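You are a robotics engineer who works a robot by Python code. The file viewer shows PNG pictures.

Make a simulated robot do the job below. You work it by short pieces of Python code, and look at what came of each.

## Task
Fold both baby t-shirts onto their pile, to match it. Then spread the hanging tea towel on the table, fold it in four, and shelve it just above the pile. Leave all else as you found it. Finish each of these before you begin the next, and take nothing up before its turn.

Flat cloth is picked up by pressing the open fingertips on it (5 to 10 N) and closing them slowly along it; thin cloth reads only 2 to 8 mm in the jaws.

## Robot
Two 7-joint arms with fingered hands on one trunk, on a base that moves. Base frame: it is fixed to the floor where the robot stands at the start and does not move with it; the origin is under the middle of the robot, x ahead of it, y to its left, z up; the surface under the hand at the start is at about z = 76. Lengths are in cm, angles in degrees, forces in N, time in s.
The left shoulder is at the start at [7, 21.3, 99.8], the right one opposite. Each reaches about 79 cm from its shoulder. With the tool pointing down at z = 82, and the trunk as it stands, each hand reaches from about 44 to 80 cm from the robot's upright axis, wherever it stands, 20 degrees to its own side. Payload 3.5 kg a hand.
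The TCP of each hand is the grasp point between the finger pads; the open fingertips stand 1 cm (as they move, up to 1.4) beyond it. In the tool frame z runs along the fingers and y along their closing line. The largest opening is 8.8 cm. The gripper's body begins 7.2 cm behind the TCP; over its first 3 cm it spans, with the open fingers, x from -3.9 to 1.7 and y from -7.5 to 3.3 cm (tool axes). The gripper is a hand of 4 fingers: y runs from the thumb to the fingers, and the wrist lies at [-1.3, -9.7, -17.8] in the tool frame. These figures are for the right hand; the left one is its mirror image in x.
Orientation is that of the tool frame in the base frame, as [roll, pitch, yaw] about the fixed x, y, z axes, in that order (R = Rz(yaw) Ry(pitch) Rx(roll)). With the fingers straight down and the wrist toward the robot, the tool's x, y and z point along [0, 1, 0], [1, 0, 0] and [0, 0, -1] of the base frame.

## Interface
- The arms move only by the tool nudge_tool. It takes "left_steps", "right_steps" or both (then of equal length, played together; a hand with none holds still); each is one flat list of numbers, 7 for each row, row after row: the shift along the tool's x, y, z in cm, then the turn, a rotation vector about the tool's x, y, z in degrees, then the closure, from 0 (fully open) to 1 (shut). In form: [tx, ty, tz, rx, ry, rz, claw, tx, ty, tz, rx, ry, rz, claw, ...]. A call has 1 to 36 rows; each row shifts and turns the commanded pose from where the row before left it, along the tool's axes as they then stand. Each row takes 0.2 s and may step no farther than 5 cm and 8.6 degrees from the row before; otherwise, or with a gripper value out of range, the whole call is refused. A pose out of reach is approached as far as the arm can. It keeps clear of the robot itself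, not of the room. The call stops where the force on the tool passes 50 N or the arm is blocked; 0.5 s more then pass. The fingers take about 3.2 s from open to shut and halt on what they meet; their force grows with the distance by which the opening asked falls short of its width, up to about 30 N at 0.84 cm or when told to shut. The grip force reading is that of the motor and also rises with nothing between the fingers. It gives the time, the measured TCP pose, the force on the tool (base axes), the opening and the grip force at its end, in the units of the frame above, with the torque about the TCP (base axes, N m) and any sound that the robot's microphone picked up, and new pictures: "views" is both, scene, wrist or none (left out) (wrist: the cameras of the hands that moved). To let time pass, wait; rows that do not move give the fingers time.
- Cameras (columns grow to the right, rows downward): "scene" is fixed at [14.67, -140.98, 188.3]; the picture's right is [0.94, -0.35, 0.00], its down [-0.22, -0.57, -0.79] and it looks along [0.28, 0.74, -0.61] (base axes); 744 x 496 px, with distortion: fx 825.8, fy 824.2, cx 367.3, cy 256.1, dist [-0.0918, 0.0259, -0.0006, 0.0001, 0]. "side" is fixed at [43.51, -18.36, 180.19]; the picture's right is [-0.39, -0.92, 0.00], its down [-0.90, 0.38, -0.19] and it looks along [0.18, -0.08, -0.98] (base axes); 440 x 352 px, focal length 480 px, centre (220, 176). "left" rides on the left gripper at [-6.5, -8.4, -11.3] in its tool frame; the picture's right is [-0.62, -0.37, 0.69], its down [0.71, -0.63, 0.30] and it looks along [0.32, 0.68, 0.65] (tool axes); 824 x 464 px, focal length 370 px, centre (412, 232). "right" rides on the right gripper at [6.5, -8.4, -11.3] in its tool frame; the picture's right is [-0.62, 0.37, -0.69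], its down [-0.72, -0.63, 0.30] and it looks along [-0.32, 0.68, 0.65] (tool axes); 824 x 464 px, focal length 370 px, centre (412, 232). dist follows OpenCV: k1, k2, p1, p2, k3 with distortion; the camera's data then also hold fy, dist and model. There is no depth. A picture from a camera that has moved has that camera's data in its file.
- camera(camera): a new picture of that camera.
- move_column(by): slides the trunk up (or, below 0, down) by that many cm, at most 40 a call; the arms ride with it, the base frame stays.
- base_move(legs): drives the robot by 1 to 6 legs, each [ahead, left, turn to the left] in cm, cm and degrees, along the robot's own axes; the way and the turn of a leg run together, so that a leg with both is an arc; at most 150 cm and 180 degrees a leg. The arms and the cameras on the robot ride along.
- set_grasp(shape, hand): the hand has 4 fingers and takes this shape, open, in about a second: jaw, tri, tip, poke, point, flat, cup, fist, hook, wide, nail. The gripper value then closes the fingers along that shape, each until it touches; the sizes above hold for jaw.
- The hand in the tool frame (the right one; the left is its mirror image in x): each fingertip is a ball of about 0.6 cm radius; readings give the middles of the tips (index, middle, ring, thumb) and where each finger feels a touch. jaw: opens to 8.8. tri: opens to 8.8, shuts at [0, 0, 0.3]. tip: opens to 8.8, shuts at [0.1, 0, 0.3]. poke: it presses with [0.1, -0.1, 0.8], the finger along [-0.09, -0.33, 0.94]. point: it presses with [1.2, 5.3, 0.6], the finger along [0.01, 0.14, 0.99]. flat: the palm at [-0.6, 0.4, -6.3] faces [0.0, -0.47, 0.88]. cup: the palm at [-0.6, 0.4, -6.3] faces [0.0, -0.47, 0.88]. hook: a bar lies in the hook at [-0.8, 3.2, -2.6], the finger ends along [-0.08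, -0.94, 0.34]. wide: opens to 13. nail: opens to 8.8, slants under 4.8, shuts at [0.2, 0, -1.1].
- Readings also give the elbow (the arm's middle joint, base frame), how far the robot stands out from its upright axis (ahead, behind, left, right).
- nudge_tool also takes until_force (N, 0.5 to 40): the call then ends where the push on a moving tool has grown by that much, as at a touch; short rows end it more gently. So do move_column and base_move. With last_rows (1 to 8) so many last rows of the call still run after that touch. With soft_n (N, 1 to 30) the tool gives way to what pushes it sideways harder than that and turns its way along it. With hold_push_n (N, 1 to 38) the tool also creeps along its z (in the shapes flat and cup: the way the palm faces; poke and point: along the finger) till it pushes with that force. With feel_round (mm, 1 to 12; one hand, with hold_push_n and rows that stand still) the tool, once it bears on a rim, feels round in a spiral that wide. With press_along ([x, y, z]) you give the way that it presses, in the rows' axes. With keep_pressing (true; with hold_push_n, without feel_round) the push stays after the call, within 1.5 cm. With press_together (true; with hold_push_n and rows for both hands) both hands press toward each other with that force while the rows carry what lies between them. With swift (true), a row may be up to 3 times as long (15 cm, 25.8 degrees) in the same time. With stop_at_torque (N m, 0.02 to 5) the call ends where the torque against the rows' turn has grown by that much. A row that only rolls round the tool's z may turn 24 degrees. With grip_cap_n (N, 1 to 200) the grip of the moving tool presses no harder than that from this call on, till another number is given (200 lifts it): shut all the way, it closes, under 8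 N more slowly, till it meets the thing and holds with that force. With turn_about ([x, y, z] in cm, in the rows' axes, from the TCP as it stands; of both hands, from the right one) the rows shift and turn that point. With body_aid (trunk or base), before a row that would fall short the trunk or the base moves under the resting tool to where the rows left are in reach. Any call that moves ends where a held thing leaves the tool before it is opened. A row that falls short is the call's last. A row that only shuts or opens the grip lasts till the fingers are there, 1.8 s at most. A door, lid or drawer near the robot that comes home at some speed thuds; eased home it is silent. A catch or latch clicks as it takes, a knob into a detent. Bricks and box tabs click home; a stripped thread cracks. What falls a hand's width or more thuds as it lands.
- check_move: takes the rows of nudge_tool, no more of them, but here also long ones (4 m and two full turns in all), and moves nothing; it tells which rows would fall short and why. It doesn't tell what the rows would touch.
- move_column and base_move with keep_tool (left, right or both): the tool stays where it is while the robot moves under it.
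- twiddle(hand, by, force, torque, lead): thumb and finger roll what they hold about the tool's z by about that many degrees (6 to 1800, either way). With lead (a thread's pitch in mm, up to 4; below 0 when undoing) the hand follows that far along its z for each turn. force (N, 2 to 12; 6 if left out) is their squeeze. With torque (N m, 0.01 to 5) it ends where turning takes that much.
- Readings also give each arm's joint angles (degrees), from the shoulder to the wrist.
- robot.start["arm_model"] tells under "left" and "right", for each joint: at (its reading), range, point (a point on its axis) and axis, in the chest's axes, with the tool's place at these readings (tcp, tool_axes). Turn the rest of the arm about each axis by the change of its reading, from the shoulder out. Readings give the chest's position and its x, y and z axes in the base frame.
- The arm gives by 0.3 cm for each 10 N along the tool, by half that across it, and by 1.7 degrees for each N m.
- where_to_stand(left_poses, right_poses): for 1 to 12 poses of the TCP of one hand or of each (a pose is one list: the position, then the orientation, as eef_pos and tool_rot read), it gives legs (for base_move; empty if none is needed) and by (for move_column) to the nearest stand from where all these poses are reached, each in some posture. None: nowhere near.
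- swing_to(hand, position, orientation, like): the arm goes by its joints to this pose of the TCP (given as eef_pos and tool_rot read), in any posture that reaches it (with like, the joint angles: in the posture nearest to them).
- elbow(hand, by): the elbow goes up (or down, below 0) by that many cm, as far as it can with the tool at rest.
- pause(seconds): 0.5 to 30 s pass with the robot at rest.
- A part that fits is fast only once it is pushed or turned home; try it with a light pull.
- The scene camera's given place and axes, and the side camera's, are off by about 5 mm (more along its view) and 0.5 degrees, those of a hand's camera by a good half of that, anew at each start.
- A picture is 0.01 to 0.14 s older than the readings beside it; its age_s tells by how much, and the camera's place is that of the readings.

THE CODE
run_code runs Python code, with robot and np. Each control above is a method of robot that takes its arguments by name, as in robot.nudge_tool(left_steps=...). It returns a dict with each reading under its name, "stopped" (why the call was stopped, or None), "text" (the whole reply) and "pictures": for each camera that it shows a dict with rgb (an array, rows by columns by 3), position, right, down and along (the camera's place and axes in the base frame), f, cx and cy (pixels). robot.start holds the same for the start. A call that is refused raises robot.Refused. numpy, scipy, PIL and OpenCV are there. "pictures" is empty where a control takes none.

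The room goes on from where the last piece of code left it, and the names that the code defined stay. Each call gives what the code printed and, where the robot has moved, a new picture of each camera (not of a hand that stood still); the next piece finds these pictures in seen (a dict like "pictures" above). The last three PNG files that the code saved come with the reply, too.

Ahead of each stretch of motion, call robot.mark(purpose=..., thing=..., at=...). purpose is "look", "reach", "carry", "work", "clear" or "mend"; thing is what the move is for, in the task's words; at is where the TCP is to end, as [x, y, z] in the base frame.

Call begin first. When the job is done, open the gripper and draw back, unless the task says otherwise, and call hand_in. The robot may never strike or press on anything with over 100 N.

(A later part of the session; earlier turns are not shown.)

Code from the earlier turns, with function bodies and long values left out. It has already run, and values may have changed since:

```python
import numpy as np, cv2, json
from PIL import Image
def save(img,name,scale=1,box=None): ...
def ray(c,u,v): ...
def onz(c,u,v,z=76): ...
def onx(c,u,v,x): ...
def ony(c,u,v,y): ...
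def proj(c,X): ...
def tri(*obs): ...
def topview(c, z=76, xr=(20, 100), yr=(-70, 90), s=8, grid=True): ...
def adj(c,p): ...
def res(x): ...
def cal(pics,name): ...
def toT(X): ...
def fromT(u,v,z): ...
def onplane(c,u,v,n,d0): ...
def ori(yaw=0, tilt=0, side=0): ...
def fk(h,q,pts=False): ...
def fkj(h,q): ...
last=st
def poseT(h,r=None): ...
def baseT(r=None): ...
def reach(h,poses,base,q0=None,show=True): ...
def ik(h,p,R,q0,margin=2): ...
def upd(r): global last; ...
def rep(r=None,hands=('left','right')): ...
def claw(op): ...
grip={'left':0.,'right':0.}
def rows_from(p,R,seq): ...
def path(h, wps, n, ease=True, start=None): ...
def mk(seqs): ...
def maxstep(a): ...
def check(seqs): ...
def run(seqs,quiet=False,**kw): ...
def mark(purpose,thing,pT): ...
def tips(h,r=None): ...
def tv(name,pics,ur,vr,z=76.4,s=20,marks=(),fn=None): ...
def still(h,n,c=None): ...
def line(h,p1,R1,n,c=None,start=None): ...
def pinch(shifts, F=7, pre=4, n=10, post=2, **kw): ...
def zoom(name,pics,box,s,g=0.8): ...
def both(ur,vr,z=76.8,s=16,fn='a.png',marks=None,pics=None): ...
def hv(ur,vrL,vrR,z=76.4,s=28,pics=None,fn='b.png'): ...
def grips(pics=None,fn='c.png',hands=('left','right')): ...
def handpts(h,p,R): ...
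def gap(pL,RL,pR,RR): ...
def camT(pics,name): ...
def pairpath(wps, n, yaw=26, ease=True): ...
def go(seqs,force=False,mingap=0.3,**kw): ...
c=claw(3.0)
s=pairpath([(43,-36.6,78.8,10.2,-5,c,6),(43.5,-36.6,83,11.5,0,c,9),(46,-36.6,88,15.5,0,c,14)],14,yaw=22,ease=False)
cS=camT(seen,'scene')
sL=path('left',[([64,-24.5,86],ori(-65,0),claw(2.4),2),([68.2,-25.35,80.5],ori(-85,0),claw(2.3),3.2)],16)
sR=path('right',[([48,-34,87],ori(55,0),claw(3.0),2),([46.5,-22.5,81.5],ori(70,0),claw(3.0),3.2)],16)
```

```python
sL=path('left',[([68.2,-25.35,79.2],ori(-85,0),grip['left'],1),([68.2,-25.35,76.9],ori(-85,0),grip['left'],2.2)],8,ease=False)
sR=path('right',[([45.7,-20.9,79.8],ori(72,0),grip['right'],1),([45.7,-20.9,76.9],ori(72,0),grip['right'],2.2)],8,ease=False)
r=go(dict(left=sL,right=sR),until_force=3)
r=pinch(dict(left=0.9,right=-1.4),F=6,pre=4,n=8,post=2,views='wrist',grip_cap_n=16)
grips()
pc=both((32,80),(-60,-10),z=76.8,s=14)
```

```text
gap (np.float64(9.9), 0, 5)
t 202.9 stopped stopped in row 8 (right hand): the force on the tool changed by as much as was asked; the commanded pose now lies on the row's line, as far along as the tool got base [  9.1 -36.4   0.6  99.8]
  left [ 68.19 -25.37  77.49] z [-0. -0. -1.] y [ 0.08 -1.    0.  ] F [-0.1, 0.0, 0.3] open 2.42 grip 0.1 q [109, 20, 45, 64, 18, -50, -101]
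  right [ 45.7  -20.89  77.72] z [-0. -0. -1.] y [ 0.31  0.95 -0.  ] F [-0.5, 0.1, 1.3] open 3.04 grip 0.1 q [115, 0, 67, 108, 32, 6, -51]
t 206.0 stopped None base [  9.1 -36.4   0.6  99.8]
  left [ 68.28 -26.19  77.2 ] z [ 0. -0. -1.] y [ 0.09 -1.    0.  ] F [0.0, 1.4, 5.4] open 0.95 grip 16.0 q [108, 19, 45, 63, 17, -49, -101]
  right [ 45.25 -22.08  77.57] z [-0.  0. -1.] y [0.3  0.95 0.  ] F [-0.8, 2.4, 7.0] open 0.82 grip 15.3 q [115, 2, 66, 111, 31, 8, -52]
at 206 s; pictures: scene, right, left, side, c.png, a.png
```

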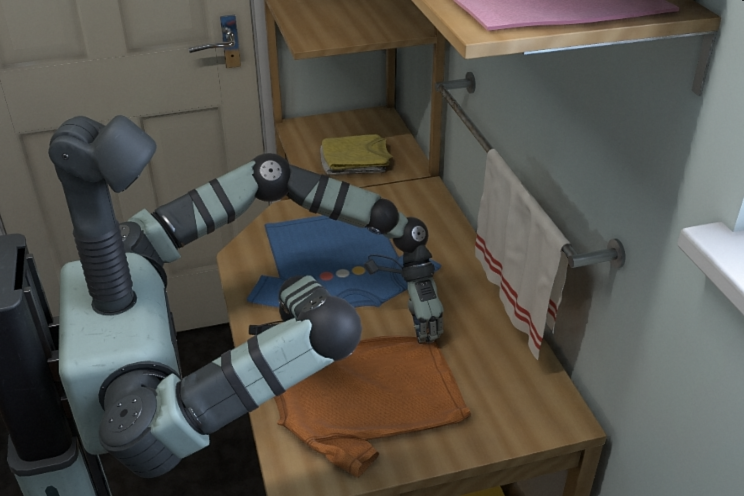

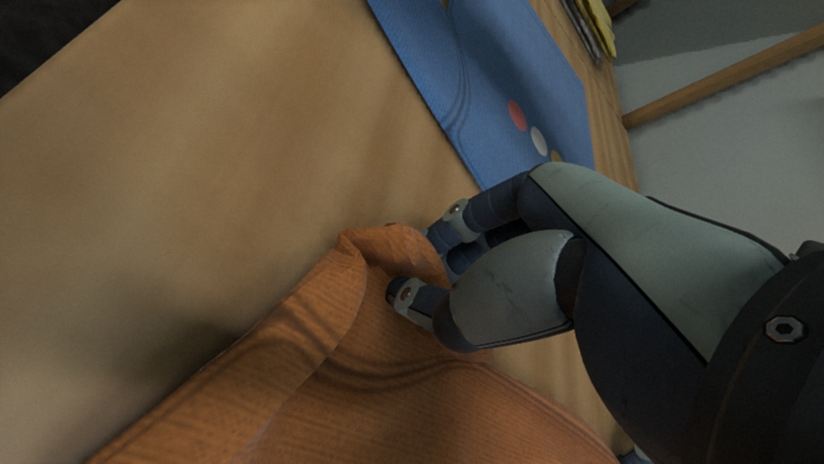

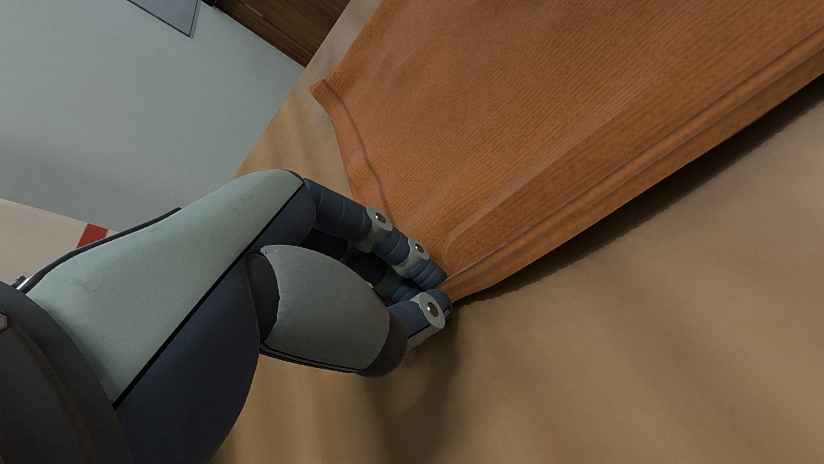

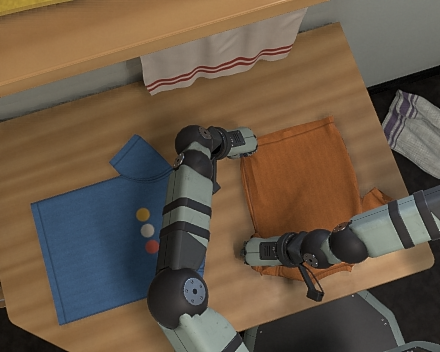

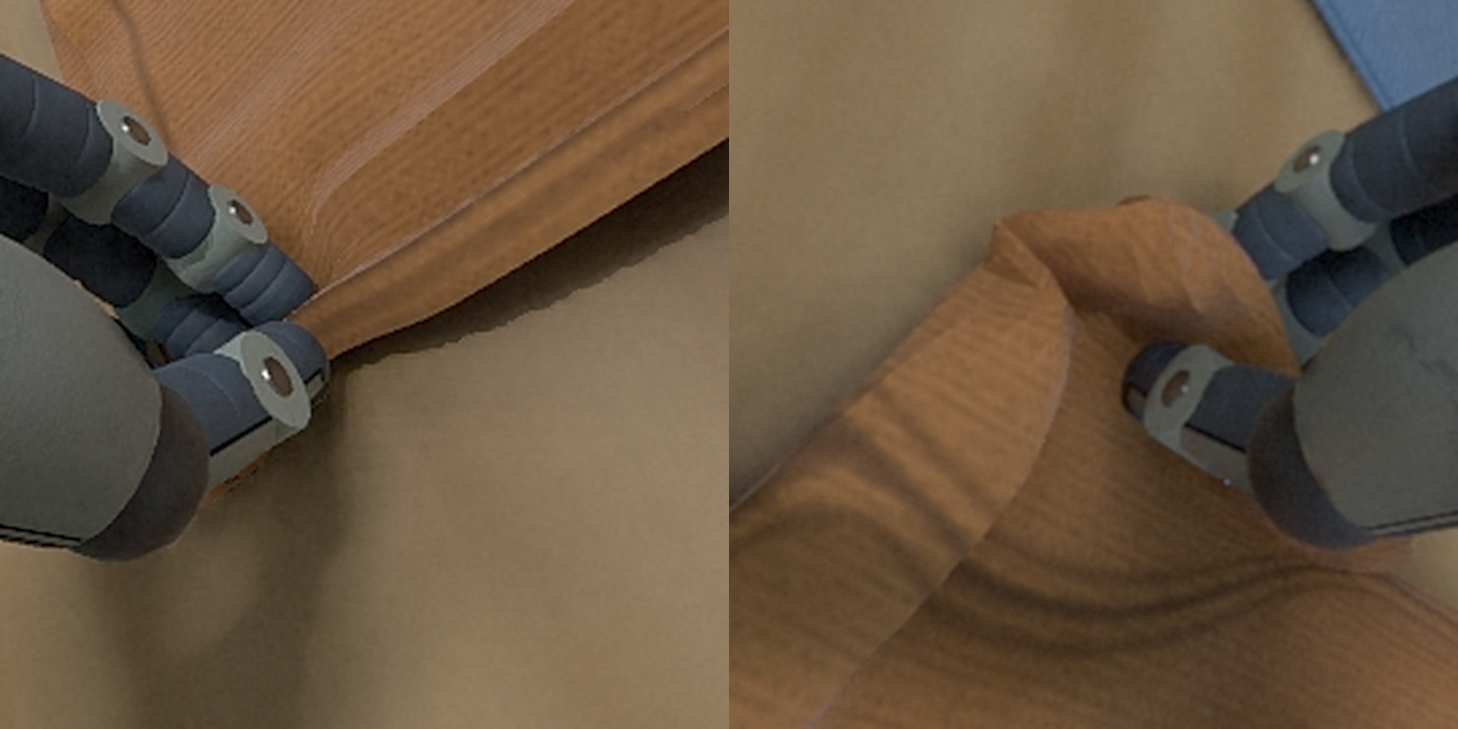

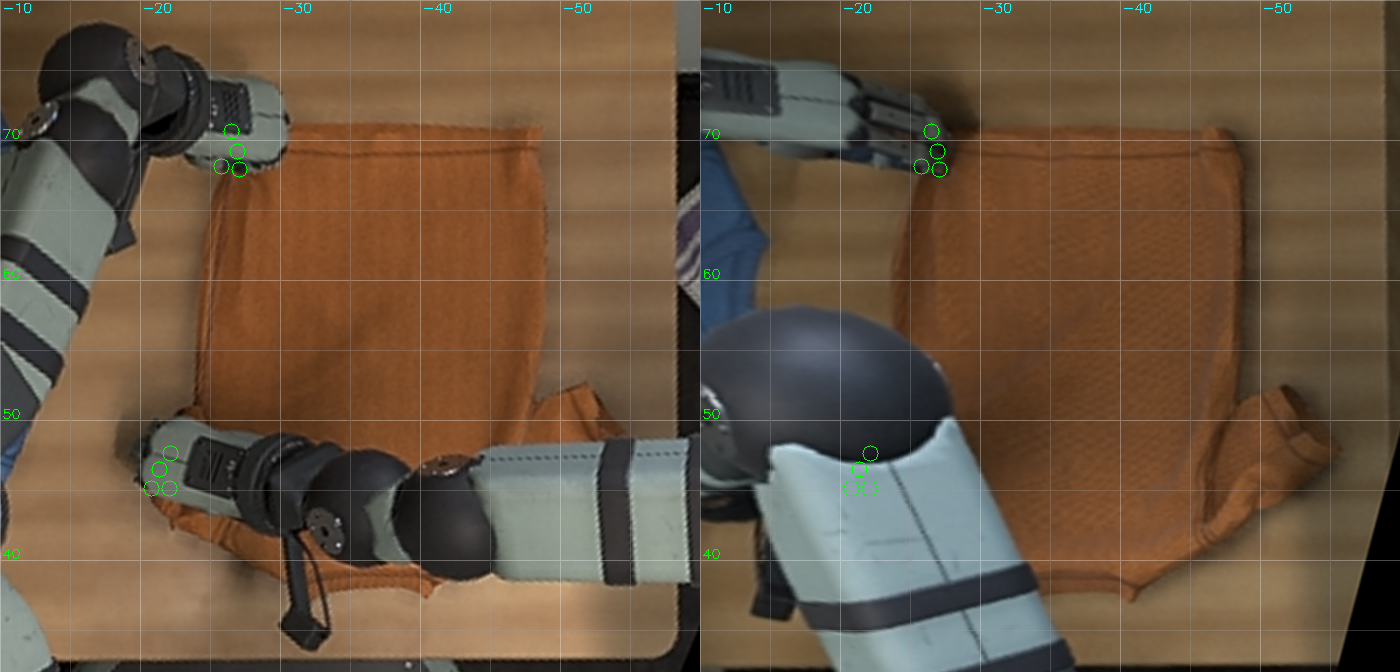

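```python
mark('work','orange baby t-shirt',[57,-32,79.5])
sR=path('right',[([45.4,-22.8,80.8],ori(76,5),1,1),([45.6,-27.8,83.3],ori(82,15),1,2),([45.7,-31.8,82.0],ori(88,25),1,3),([45.7,-33.8,79.6],ori(92,32),1,4)],16)
sL=path('left',[([68.2,-26.2,78.8],ori(-85,-5),1,1),([68.2,-27.8,79.9],ori(-85,-15),1,2),([68.2,-29.4,79.6],ori(-85,-25),1,3),([68.2,-30.3,78.8],ori(-85,-32),1,4)],16)
r=go(dict(left=sL,right=sR),views='wrist')
pc=both((32,80),(-60,-10),z=76.8,s=14)
```

```text
gap (np.float64(10.5), 0, 5)
t 210.6 stopped None base [  9.1 -36.4   0.6  99.7]
  left [ 68.23 -30.49  78.4 ] z [-0.05  0.53 -0.85] y [ 0.08 -0.84 -0.53] F [-0.8, -0.3, 0.2] open 0.72 grip 15.4 q [111, -13, 25, 44, 31, -62, -93]
  right [ 45.77 -33.97  79.38] z [-0.01  0.52 -0.85] y [-0.03  0.85  0.52] F [0.3, 0.0, 0.1] open 0.7 grip 15.6 q [101, 45, 57, 123, -1, -13, -104]
at 211 s; pictures: scene, right, left, side, a.png
```

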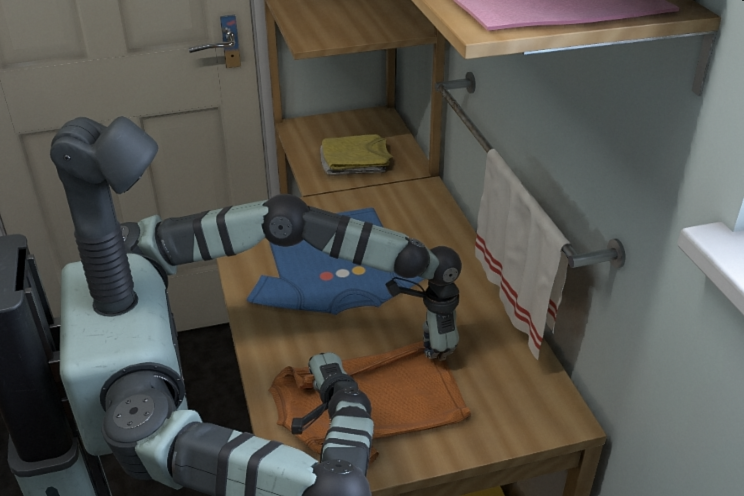

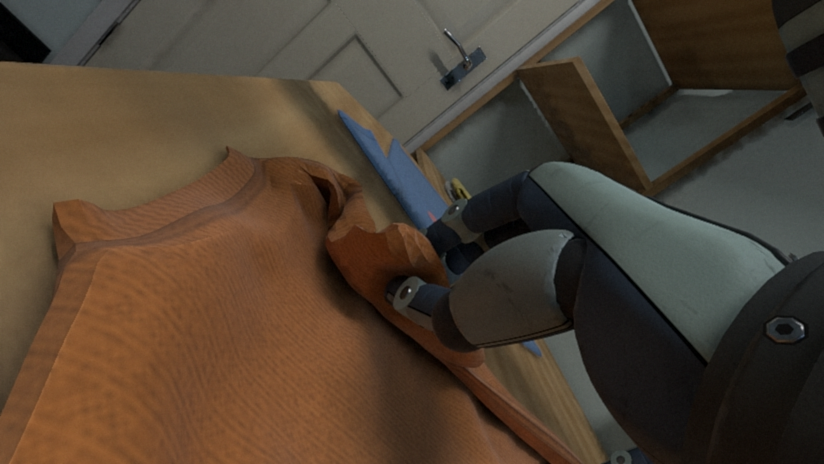

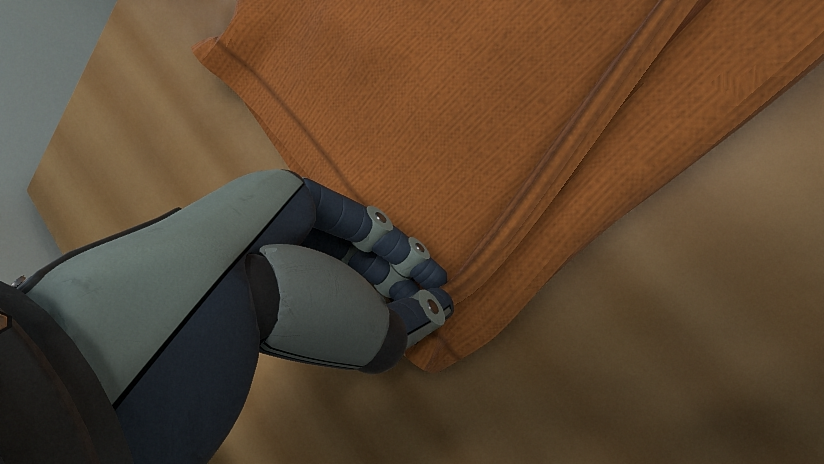

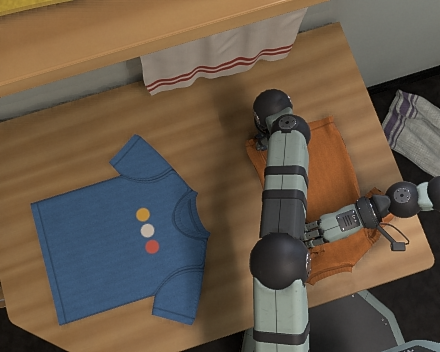

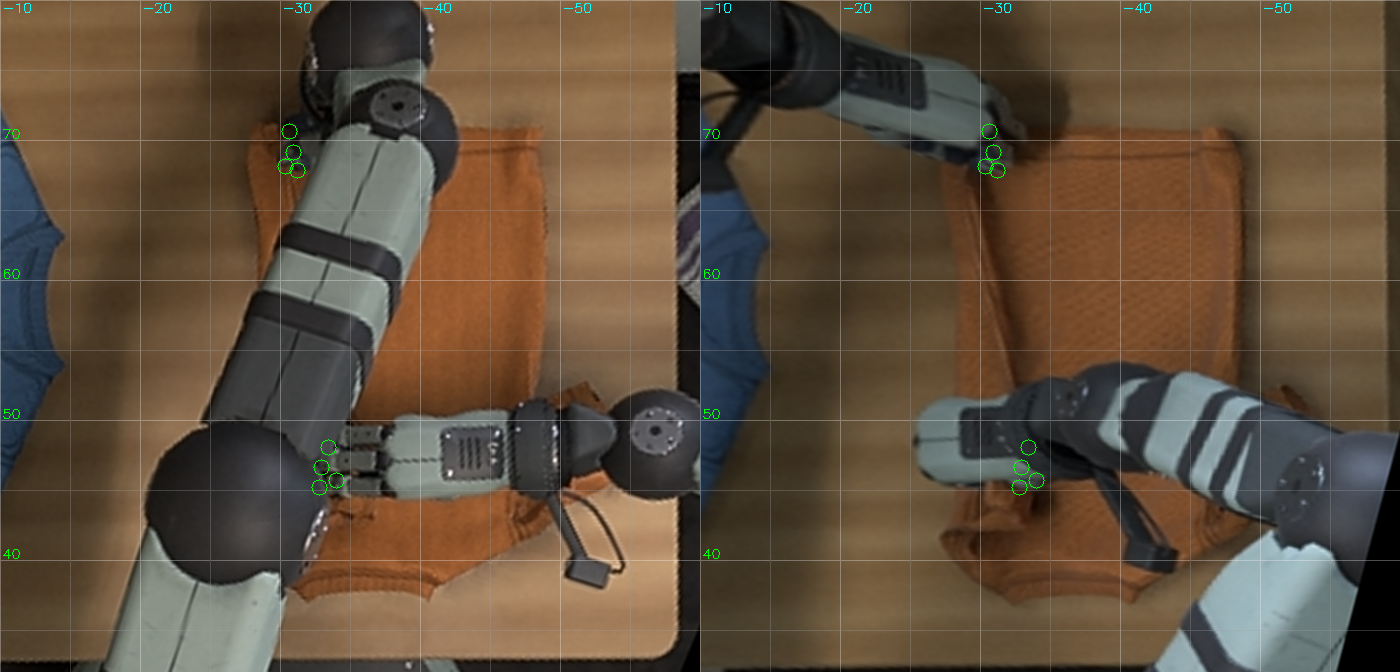

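```python
sR=path('right',[([45.7,-35.9,79.5],ori(92,32),1)],4); sL=path('left',[([68.2,-32.2,78.7],ori(-85,-32),1)],4)
r=go(dict(left=sL,right=sR))
mark('clear','orange baby t-shirt',[57,-38,87])
c=claw(3.0)
sL=path('left',[([68.2,-35.2,78.8],ori(-85,-18),c,6),([67.5,-36,83],ori(-82,-8),c,9),([62,-28,90],ori(-70,0),c,15)],15,ease=False)
sR=path('right',[([45.7,-38.8,79.8],ori(90,15),c,6),([46,-41,84],ori(88,5),c,9),([51,-50,90],ori(80,0),c,15)],15,ease=False)
r=go(dict(left=sL,right=sR),views='wrist')
hv((34,76),(-54,-22),(-58,-26),z=77,s=20)
pc=both((32,80),(-60,-10),z=76.8,s=14)
```

```text
gap (np.float64(12.6), 0, 6)
t 211.8 stopped None base [  9.1 -36.4   0.6  99.7]
  left [ 68.17 -32.17  78.75] z [-0.05  0.53 -0.85] y [ 0.07 -0.84 -0.53] F [-0.5, -0.1, -0.1] open 0.72 grip 15.8 q [110, -16, 24, 41, 30, -64, -91]
  right [ 45.59 -35.92  79.46] z [-0.02  0.53 -0.85] y [-0.03  0.84  0.53] F [0.3, -0.3, 0.0] open 0.7 grip 15.7 q [101, 49, 56, 124, -1, -16, -105]
gap (np.float64(12.1), 0, 6)
t 215.4 stopped None base [  9.1 -36.4   0.6  99.8]
  left [ 61.93 -27.89  89.89] z [ 0. -0. -1.] y [ 0.35 -0.94  0.  ] F [-0.2, 0.1, 0.1] open 2.93 grip 0.1 q [129, 31, 55, 92, 32, -34, -81]
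  right [ 51.14 -49.95  90.05] z [-0.  0. -1.] y [ 0.17  0.99 -0.  ] F [-0.2, -0.3, -0.3] open 3.02 grip 0.0 q [140, 51, 54, 117, 39, -35, -88]
at 215 s; pictures: scene, right, left, side, b.png, a.png
```

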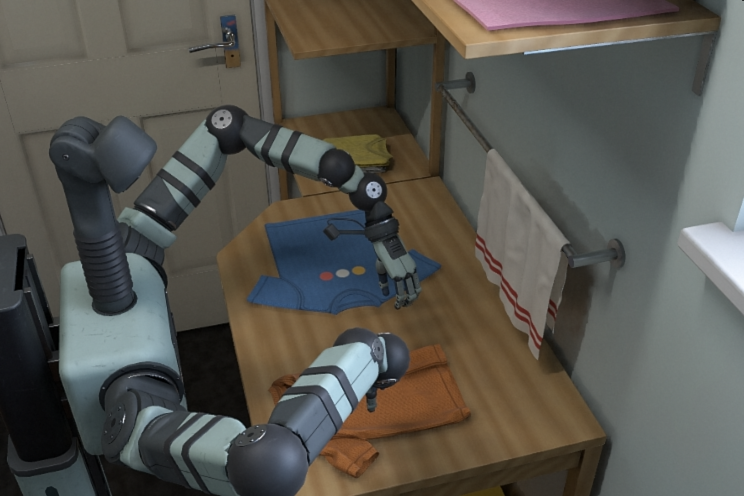

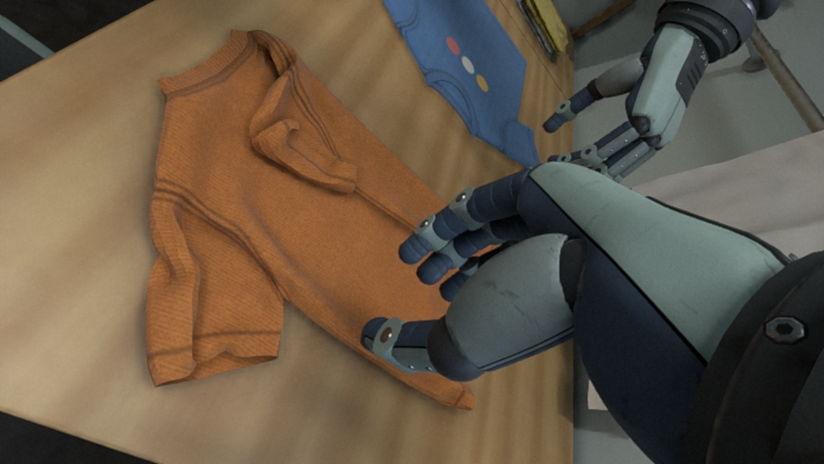

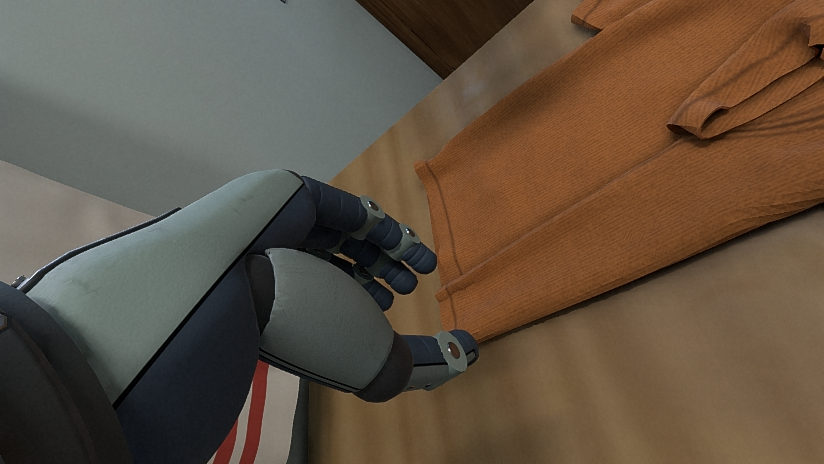

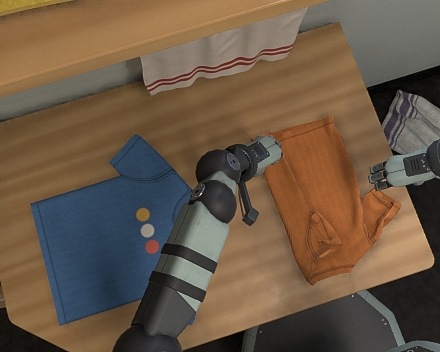

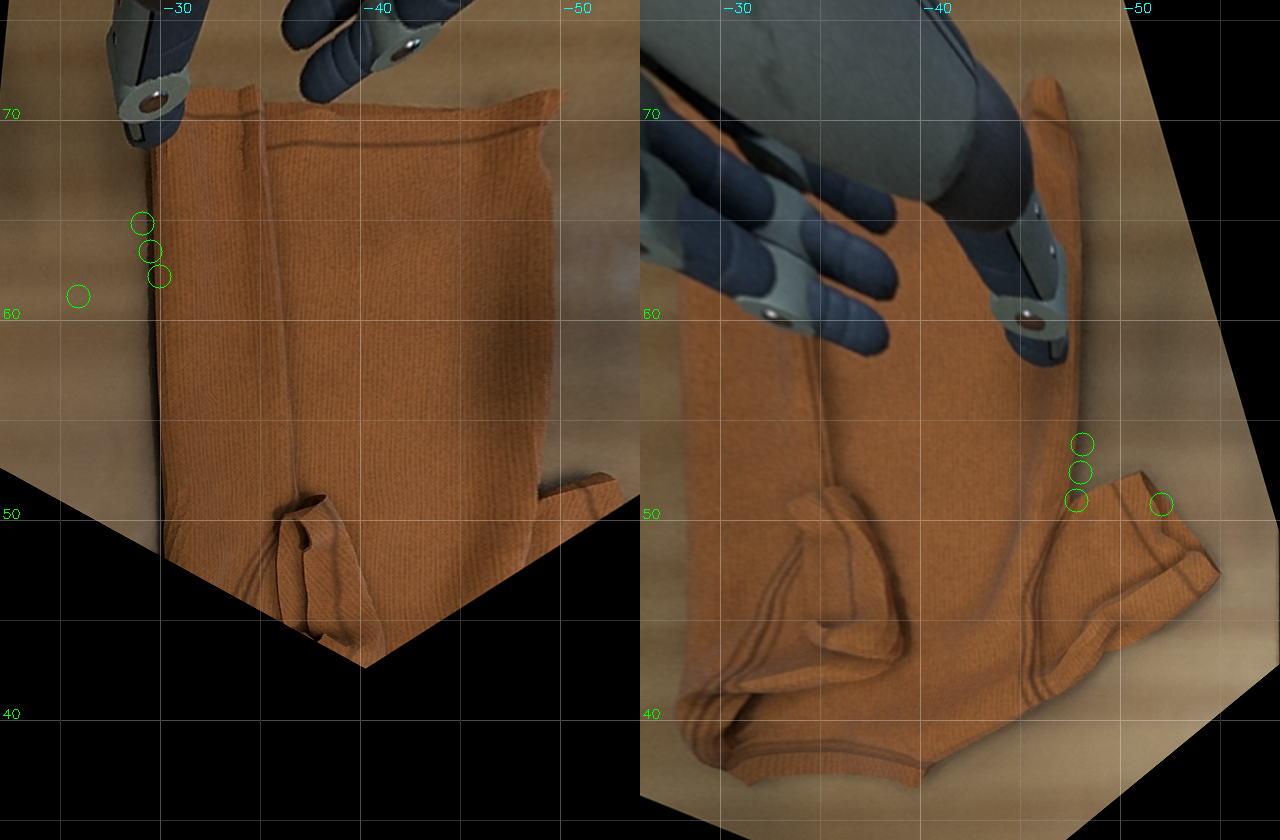

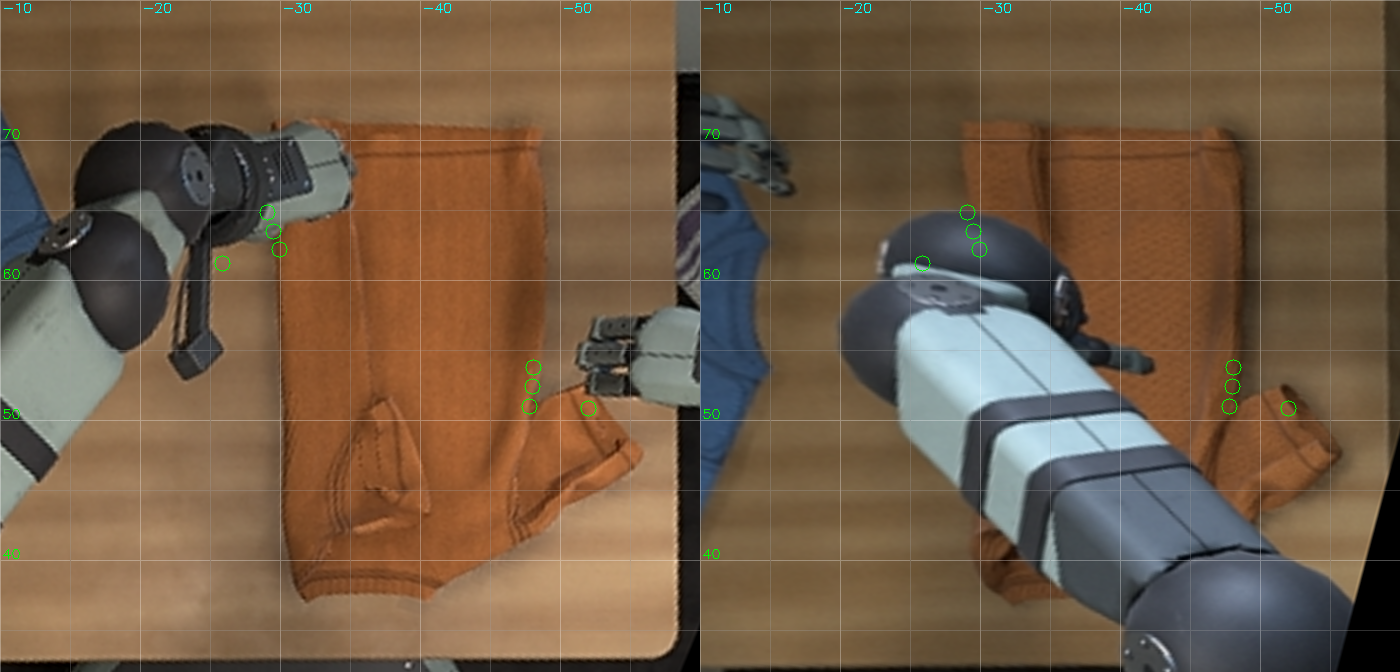

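```python
mark('reach','orange baby t-shirt',[58,-50,77.4])
sR=path('right',[([63,-49,86.5],ori(83,0),claw(2.4),1.5),([68,-46.6,80.6],ori(85,0),claw(2.3),3.2)],15)
sL=path('left',[([52,-37,88],ori(-60,0),claw(2.5),1.5),([49.2,-52.7,81],ori(-55,0),claw(2.3),3.2)],15)
r=go(dict(left=sL,right=sR),views='wrist')
Image.fromarray(np.hstack([tv('left',last['pictures'],(38,60),(-60,-38),76.8,30,list(tips('left'))),tv('right',last['pictures'],(56,78),(-58,-36),76.7,30,list(tips('right')))])).save('b.png')
```

```text
gap (np.float64(6.5), 5, 0)
t 218.8 stopped None base [  9.1 -36.4   0.6  99.8]
  left [ 49.07 -52.7   81.1 ] z [ 0. -0. -1.] y [ 0.57 -0.82  0.  ] F [-0.2, 0.2, 0.3] open 2.36 grip 0.1 q [121, -5, 68, 103, 38, 6, -33]
  right [ 68.09 -46.73  80.64] z [ 0. -0. -1.] y [ 0.09  1.   -0.  ] F [-0.4, -0.2, -0.2] open 2.4 grip 0.0 q [112, 23, 50, 67, 26, -48, -104]
at 219 s; pictures: scene, right, left, side, b.png
```

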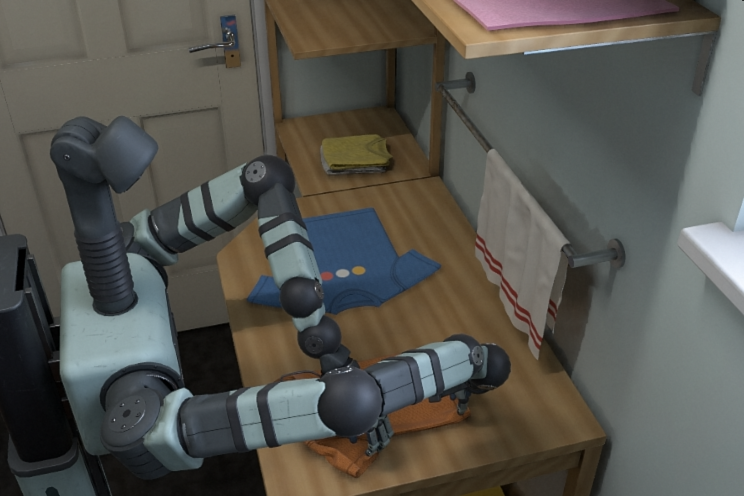

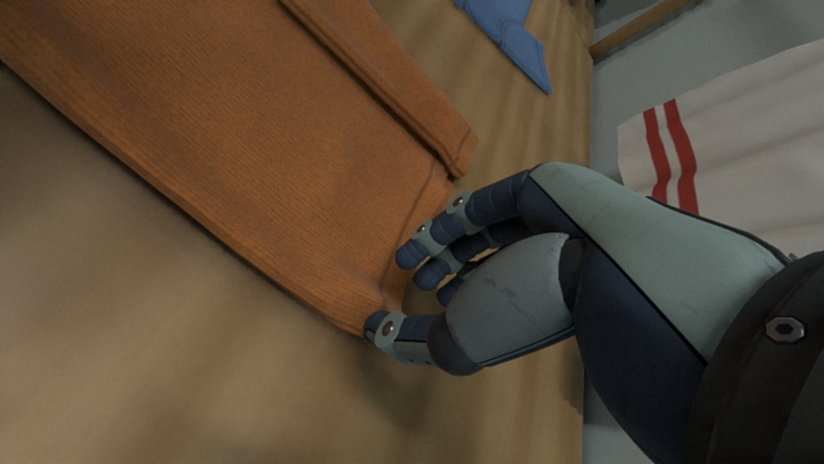

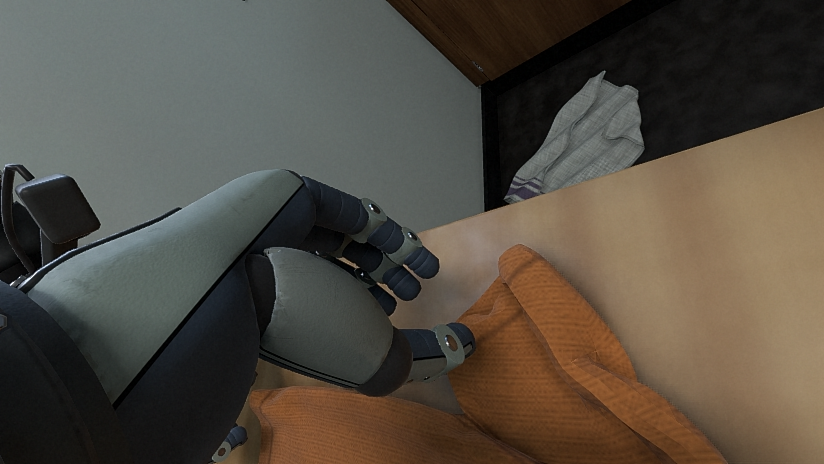

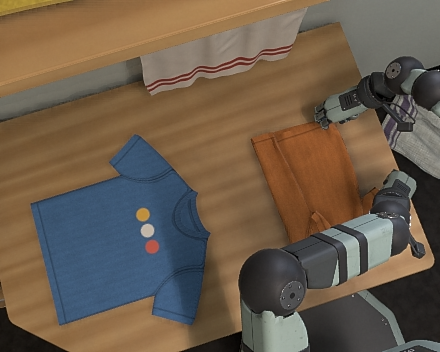

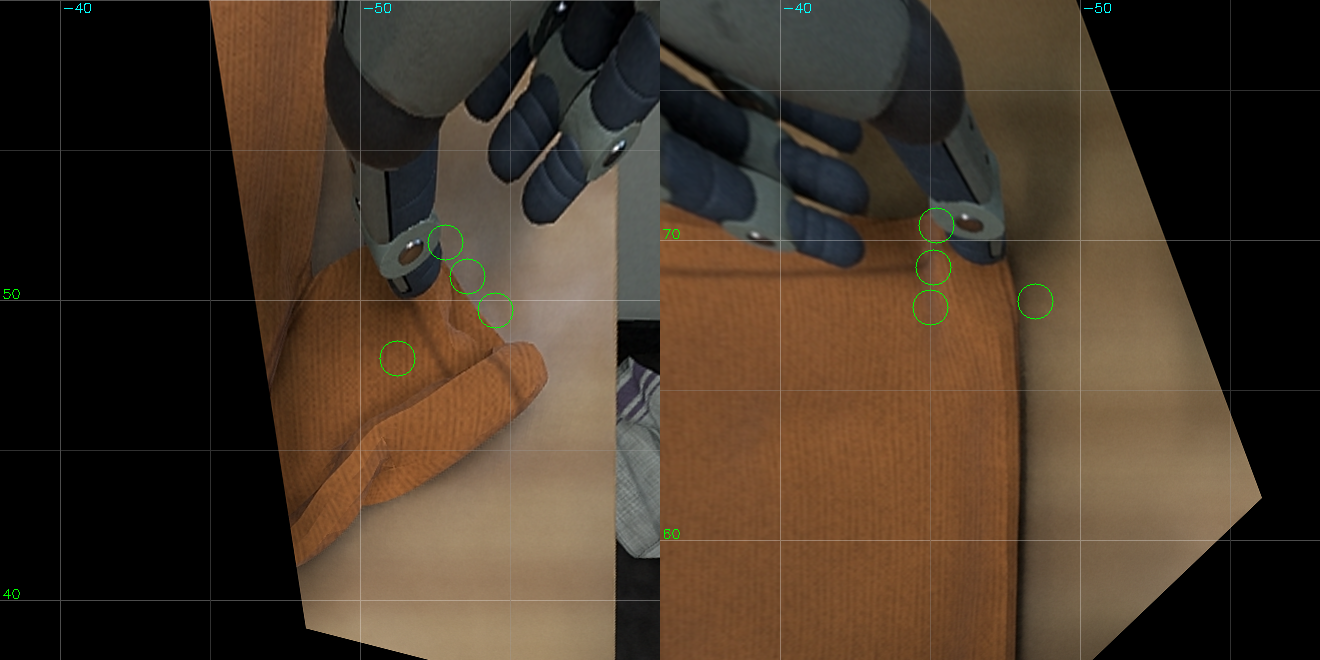

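```python
r=go(dict(left=line('left',[48.6,-52.7,76.9],ori(-55),8),right=line('right',[68.1,-46.5,76.9],ori(85),8)),until_force=3)
r=pinch(dict(left=-1.2,right=0.9),F=6,pre=4,n=7,post=2,views='wrist',grip_cap_n=16)
grips()
pc=both((32,80),(-60,-10),z=76.8,s=14)
```

```text
gap (np.float64(6.7), 5, 0)
t 221.0 stopped stopped in row 8 (right hand): the force on the tool changed by as much as was asked; the commanded pose now lies on the row's line, as far along as the tool got base [  9.1 -36.4   0.6  99.8]
  left [ 48.7  -52.72  77.9 ] z [ 0. -0. -1.] y [ 0.58 -0.82  0.  ] F [-0.2, -0.1, -0.1] open 2.36 grip 0.0 q [118, -7, 66, 103, 36, 10, -33]
  right [ 68.09 -46.47  77.9 ] z [ 0.  0. -1.] y [0.08 1.   0.  ] F [-0.3, -0.2, 1.4] open 2.34 grip 0.0 q [109, 23, 49, 66, 24, -47, -104]
t 224.1 stopped None base [  9.1 -36.4   0.6  99.8]
  left [ 48.1  -51.86  77.12] z [ 0.01 -0.   -1.  ] y [ 0.58 -0.82  0.01] F [0.8, -1.0, 5.9] open 0.91 grip 15.8 q [118, -6, 64, 106, 35, 13, -33]
  right [ 68.09 -45.59  77.75] z [ 0.  0. -1.] y [0.08 1.   0.  ] F [-1.9, -1.1, 6.9] open 0.53 grip 16.1 q [108, 22, 50, 66, 23, -46, -104]
at 224 s; pictures: scene, right, left, side, c.png, a.png
```

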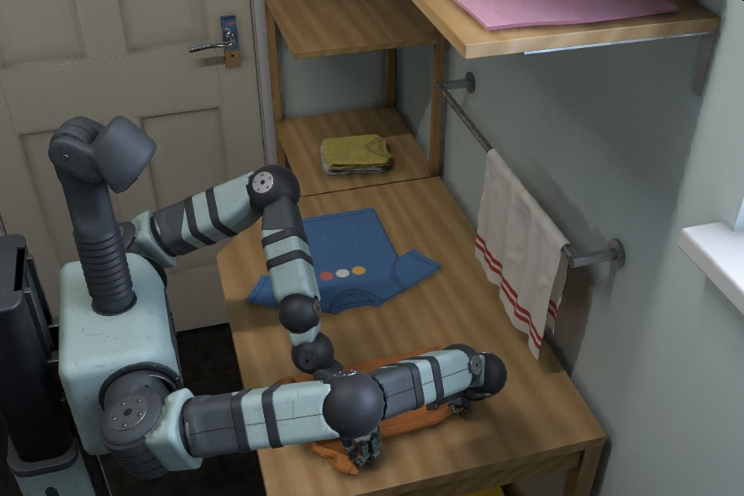

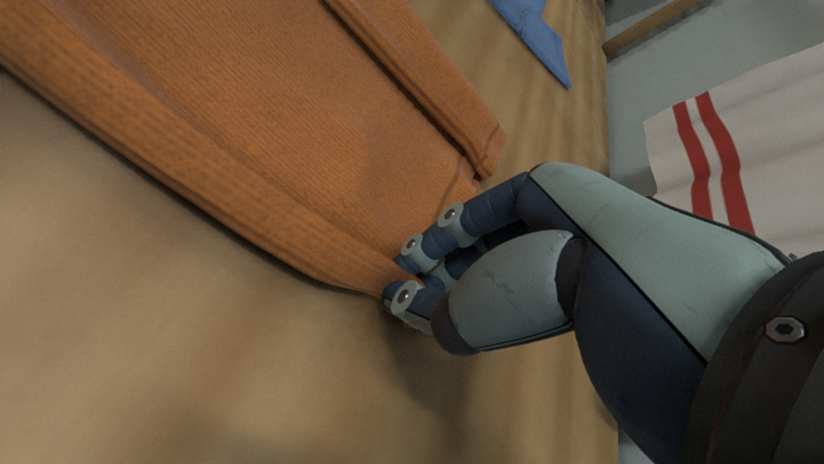

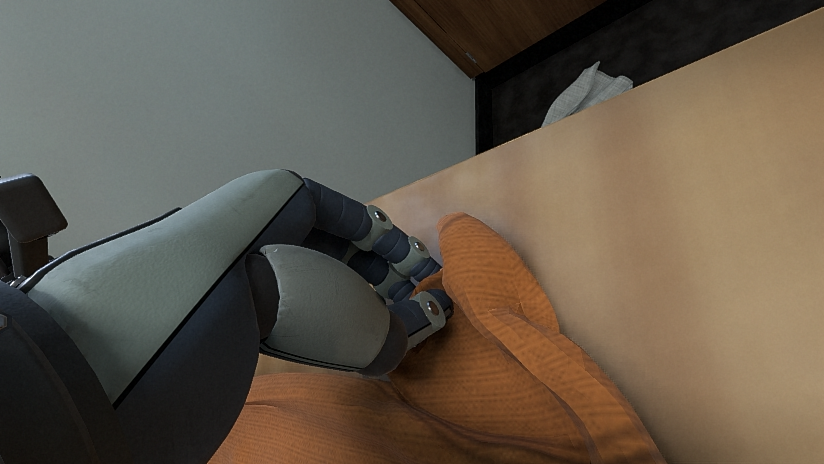

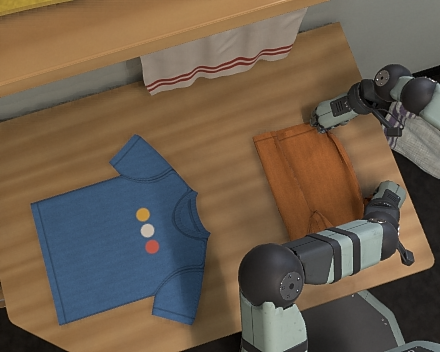

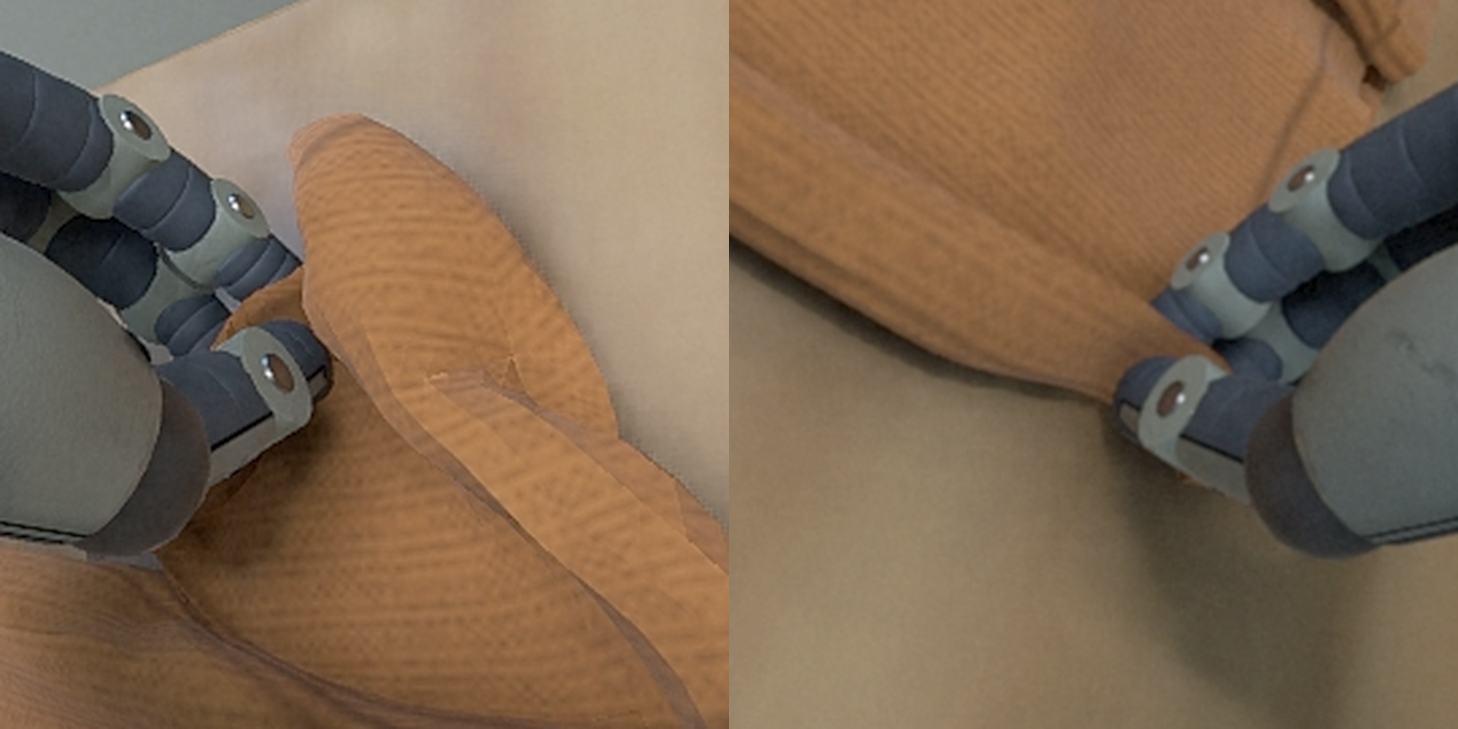

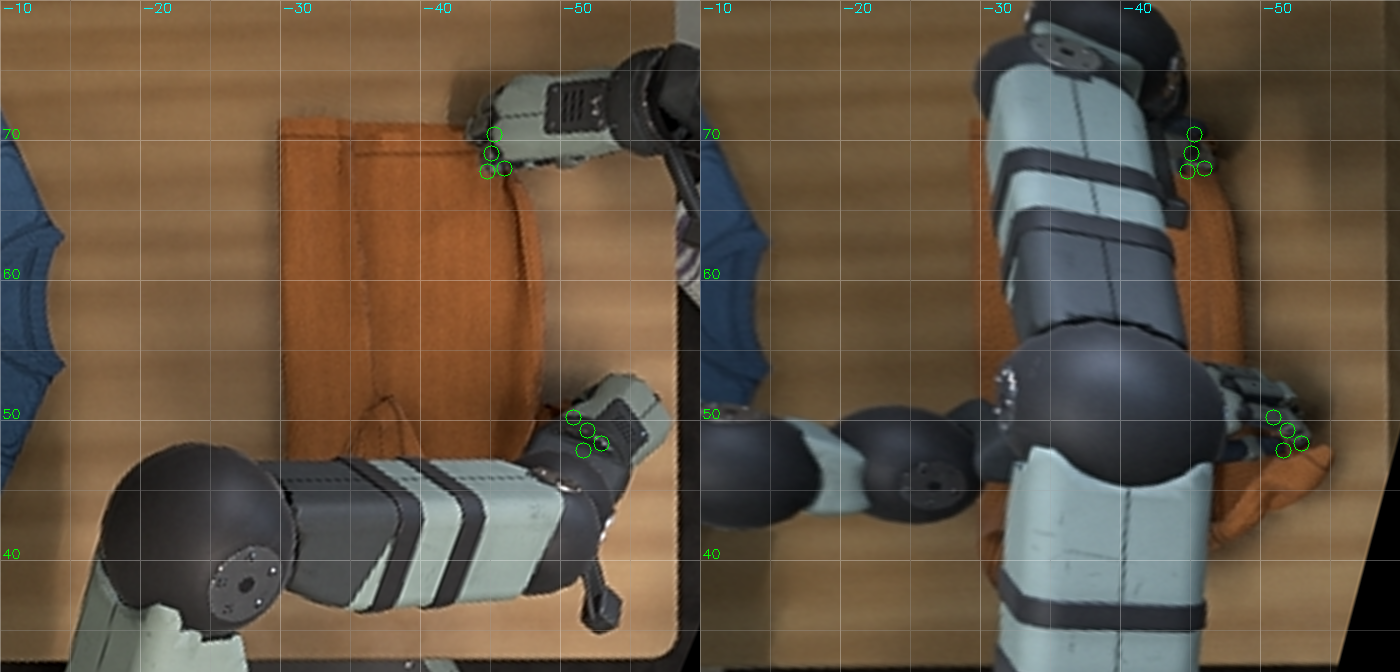

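```python
mark('work','orange baby t-shirt',[58,-40,80])
sL=path('left',[([48.0,-51.0,81.2],ori(-62,5),1,1),([47.8,-45,84.2],ori(-78,15),1,2),([47.6,-40.3,83.0],ori(-92,25),1,3),([47.5,-37.6,80.6],ori(-102,32),1,4)],16)
sR=path('right',[([68.1,-45.6,79.1],ori(85,-5),1,1),([68.1,-44.2,80.1],ori(85,-15),1,2),([68.1,-42.6,79.8],ori(85,-25),1,3),([68.1,-41.5,79.1],ori(85,-32),1,4)],16)
r=go(dict(left=sL,right=sR),views='wrist')
pc=both((32,80),(-60,-10),z=76.8,s=14)
hv((34,76),None,(-54,-26),z=77,s=20)
```

```text
gap (np.float64(7.6), 6, 0)
t 228.6 stopped None base [  9.1 -36.4   0.6  99.9]
  left [ 47.51 -37.58  80.34] z [-0.12 -0.52 -0.85] y [-0.17 -0.83  0.53] F [-0.1, -0.3, 0.0] open 0.35 grip 16.0 q [105, 39, 53, 111, -5, -32, -102]
  right [ 68.18 -41.55  78.7 ] z [-0.05 -0.53 -0.85] y [ 0.08  0.84 -0.53] F [-0.8, 0.3, -0.6] open 0.29 grip 16.1 q [111, -13, 27, 43, 37, -61, -96]
at 229 s; pictures: scene, right, left, side, a.png, b.png
```

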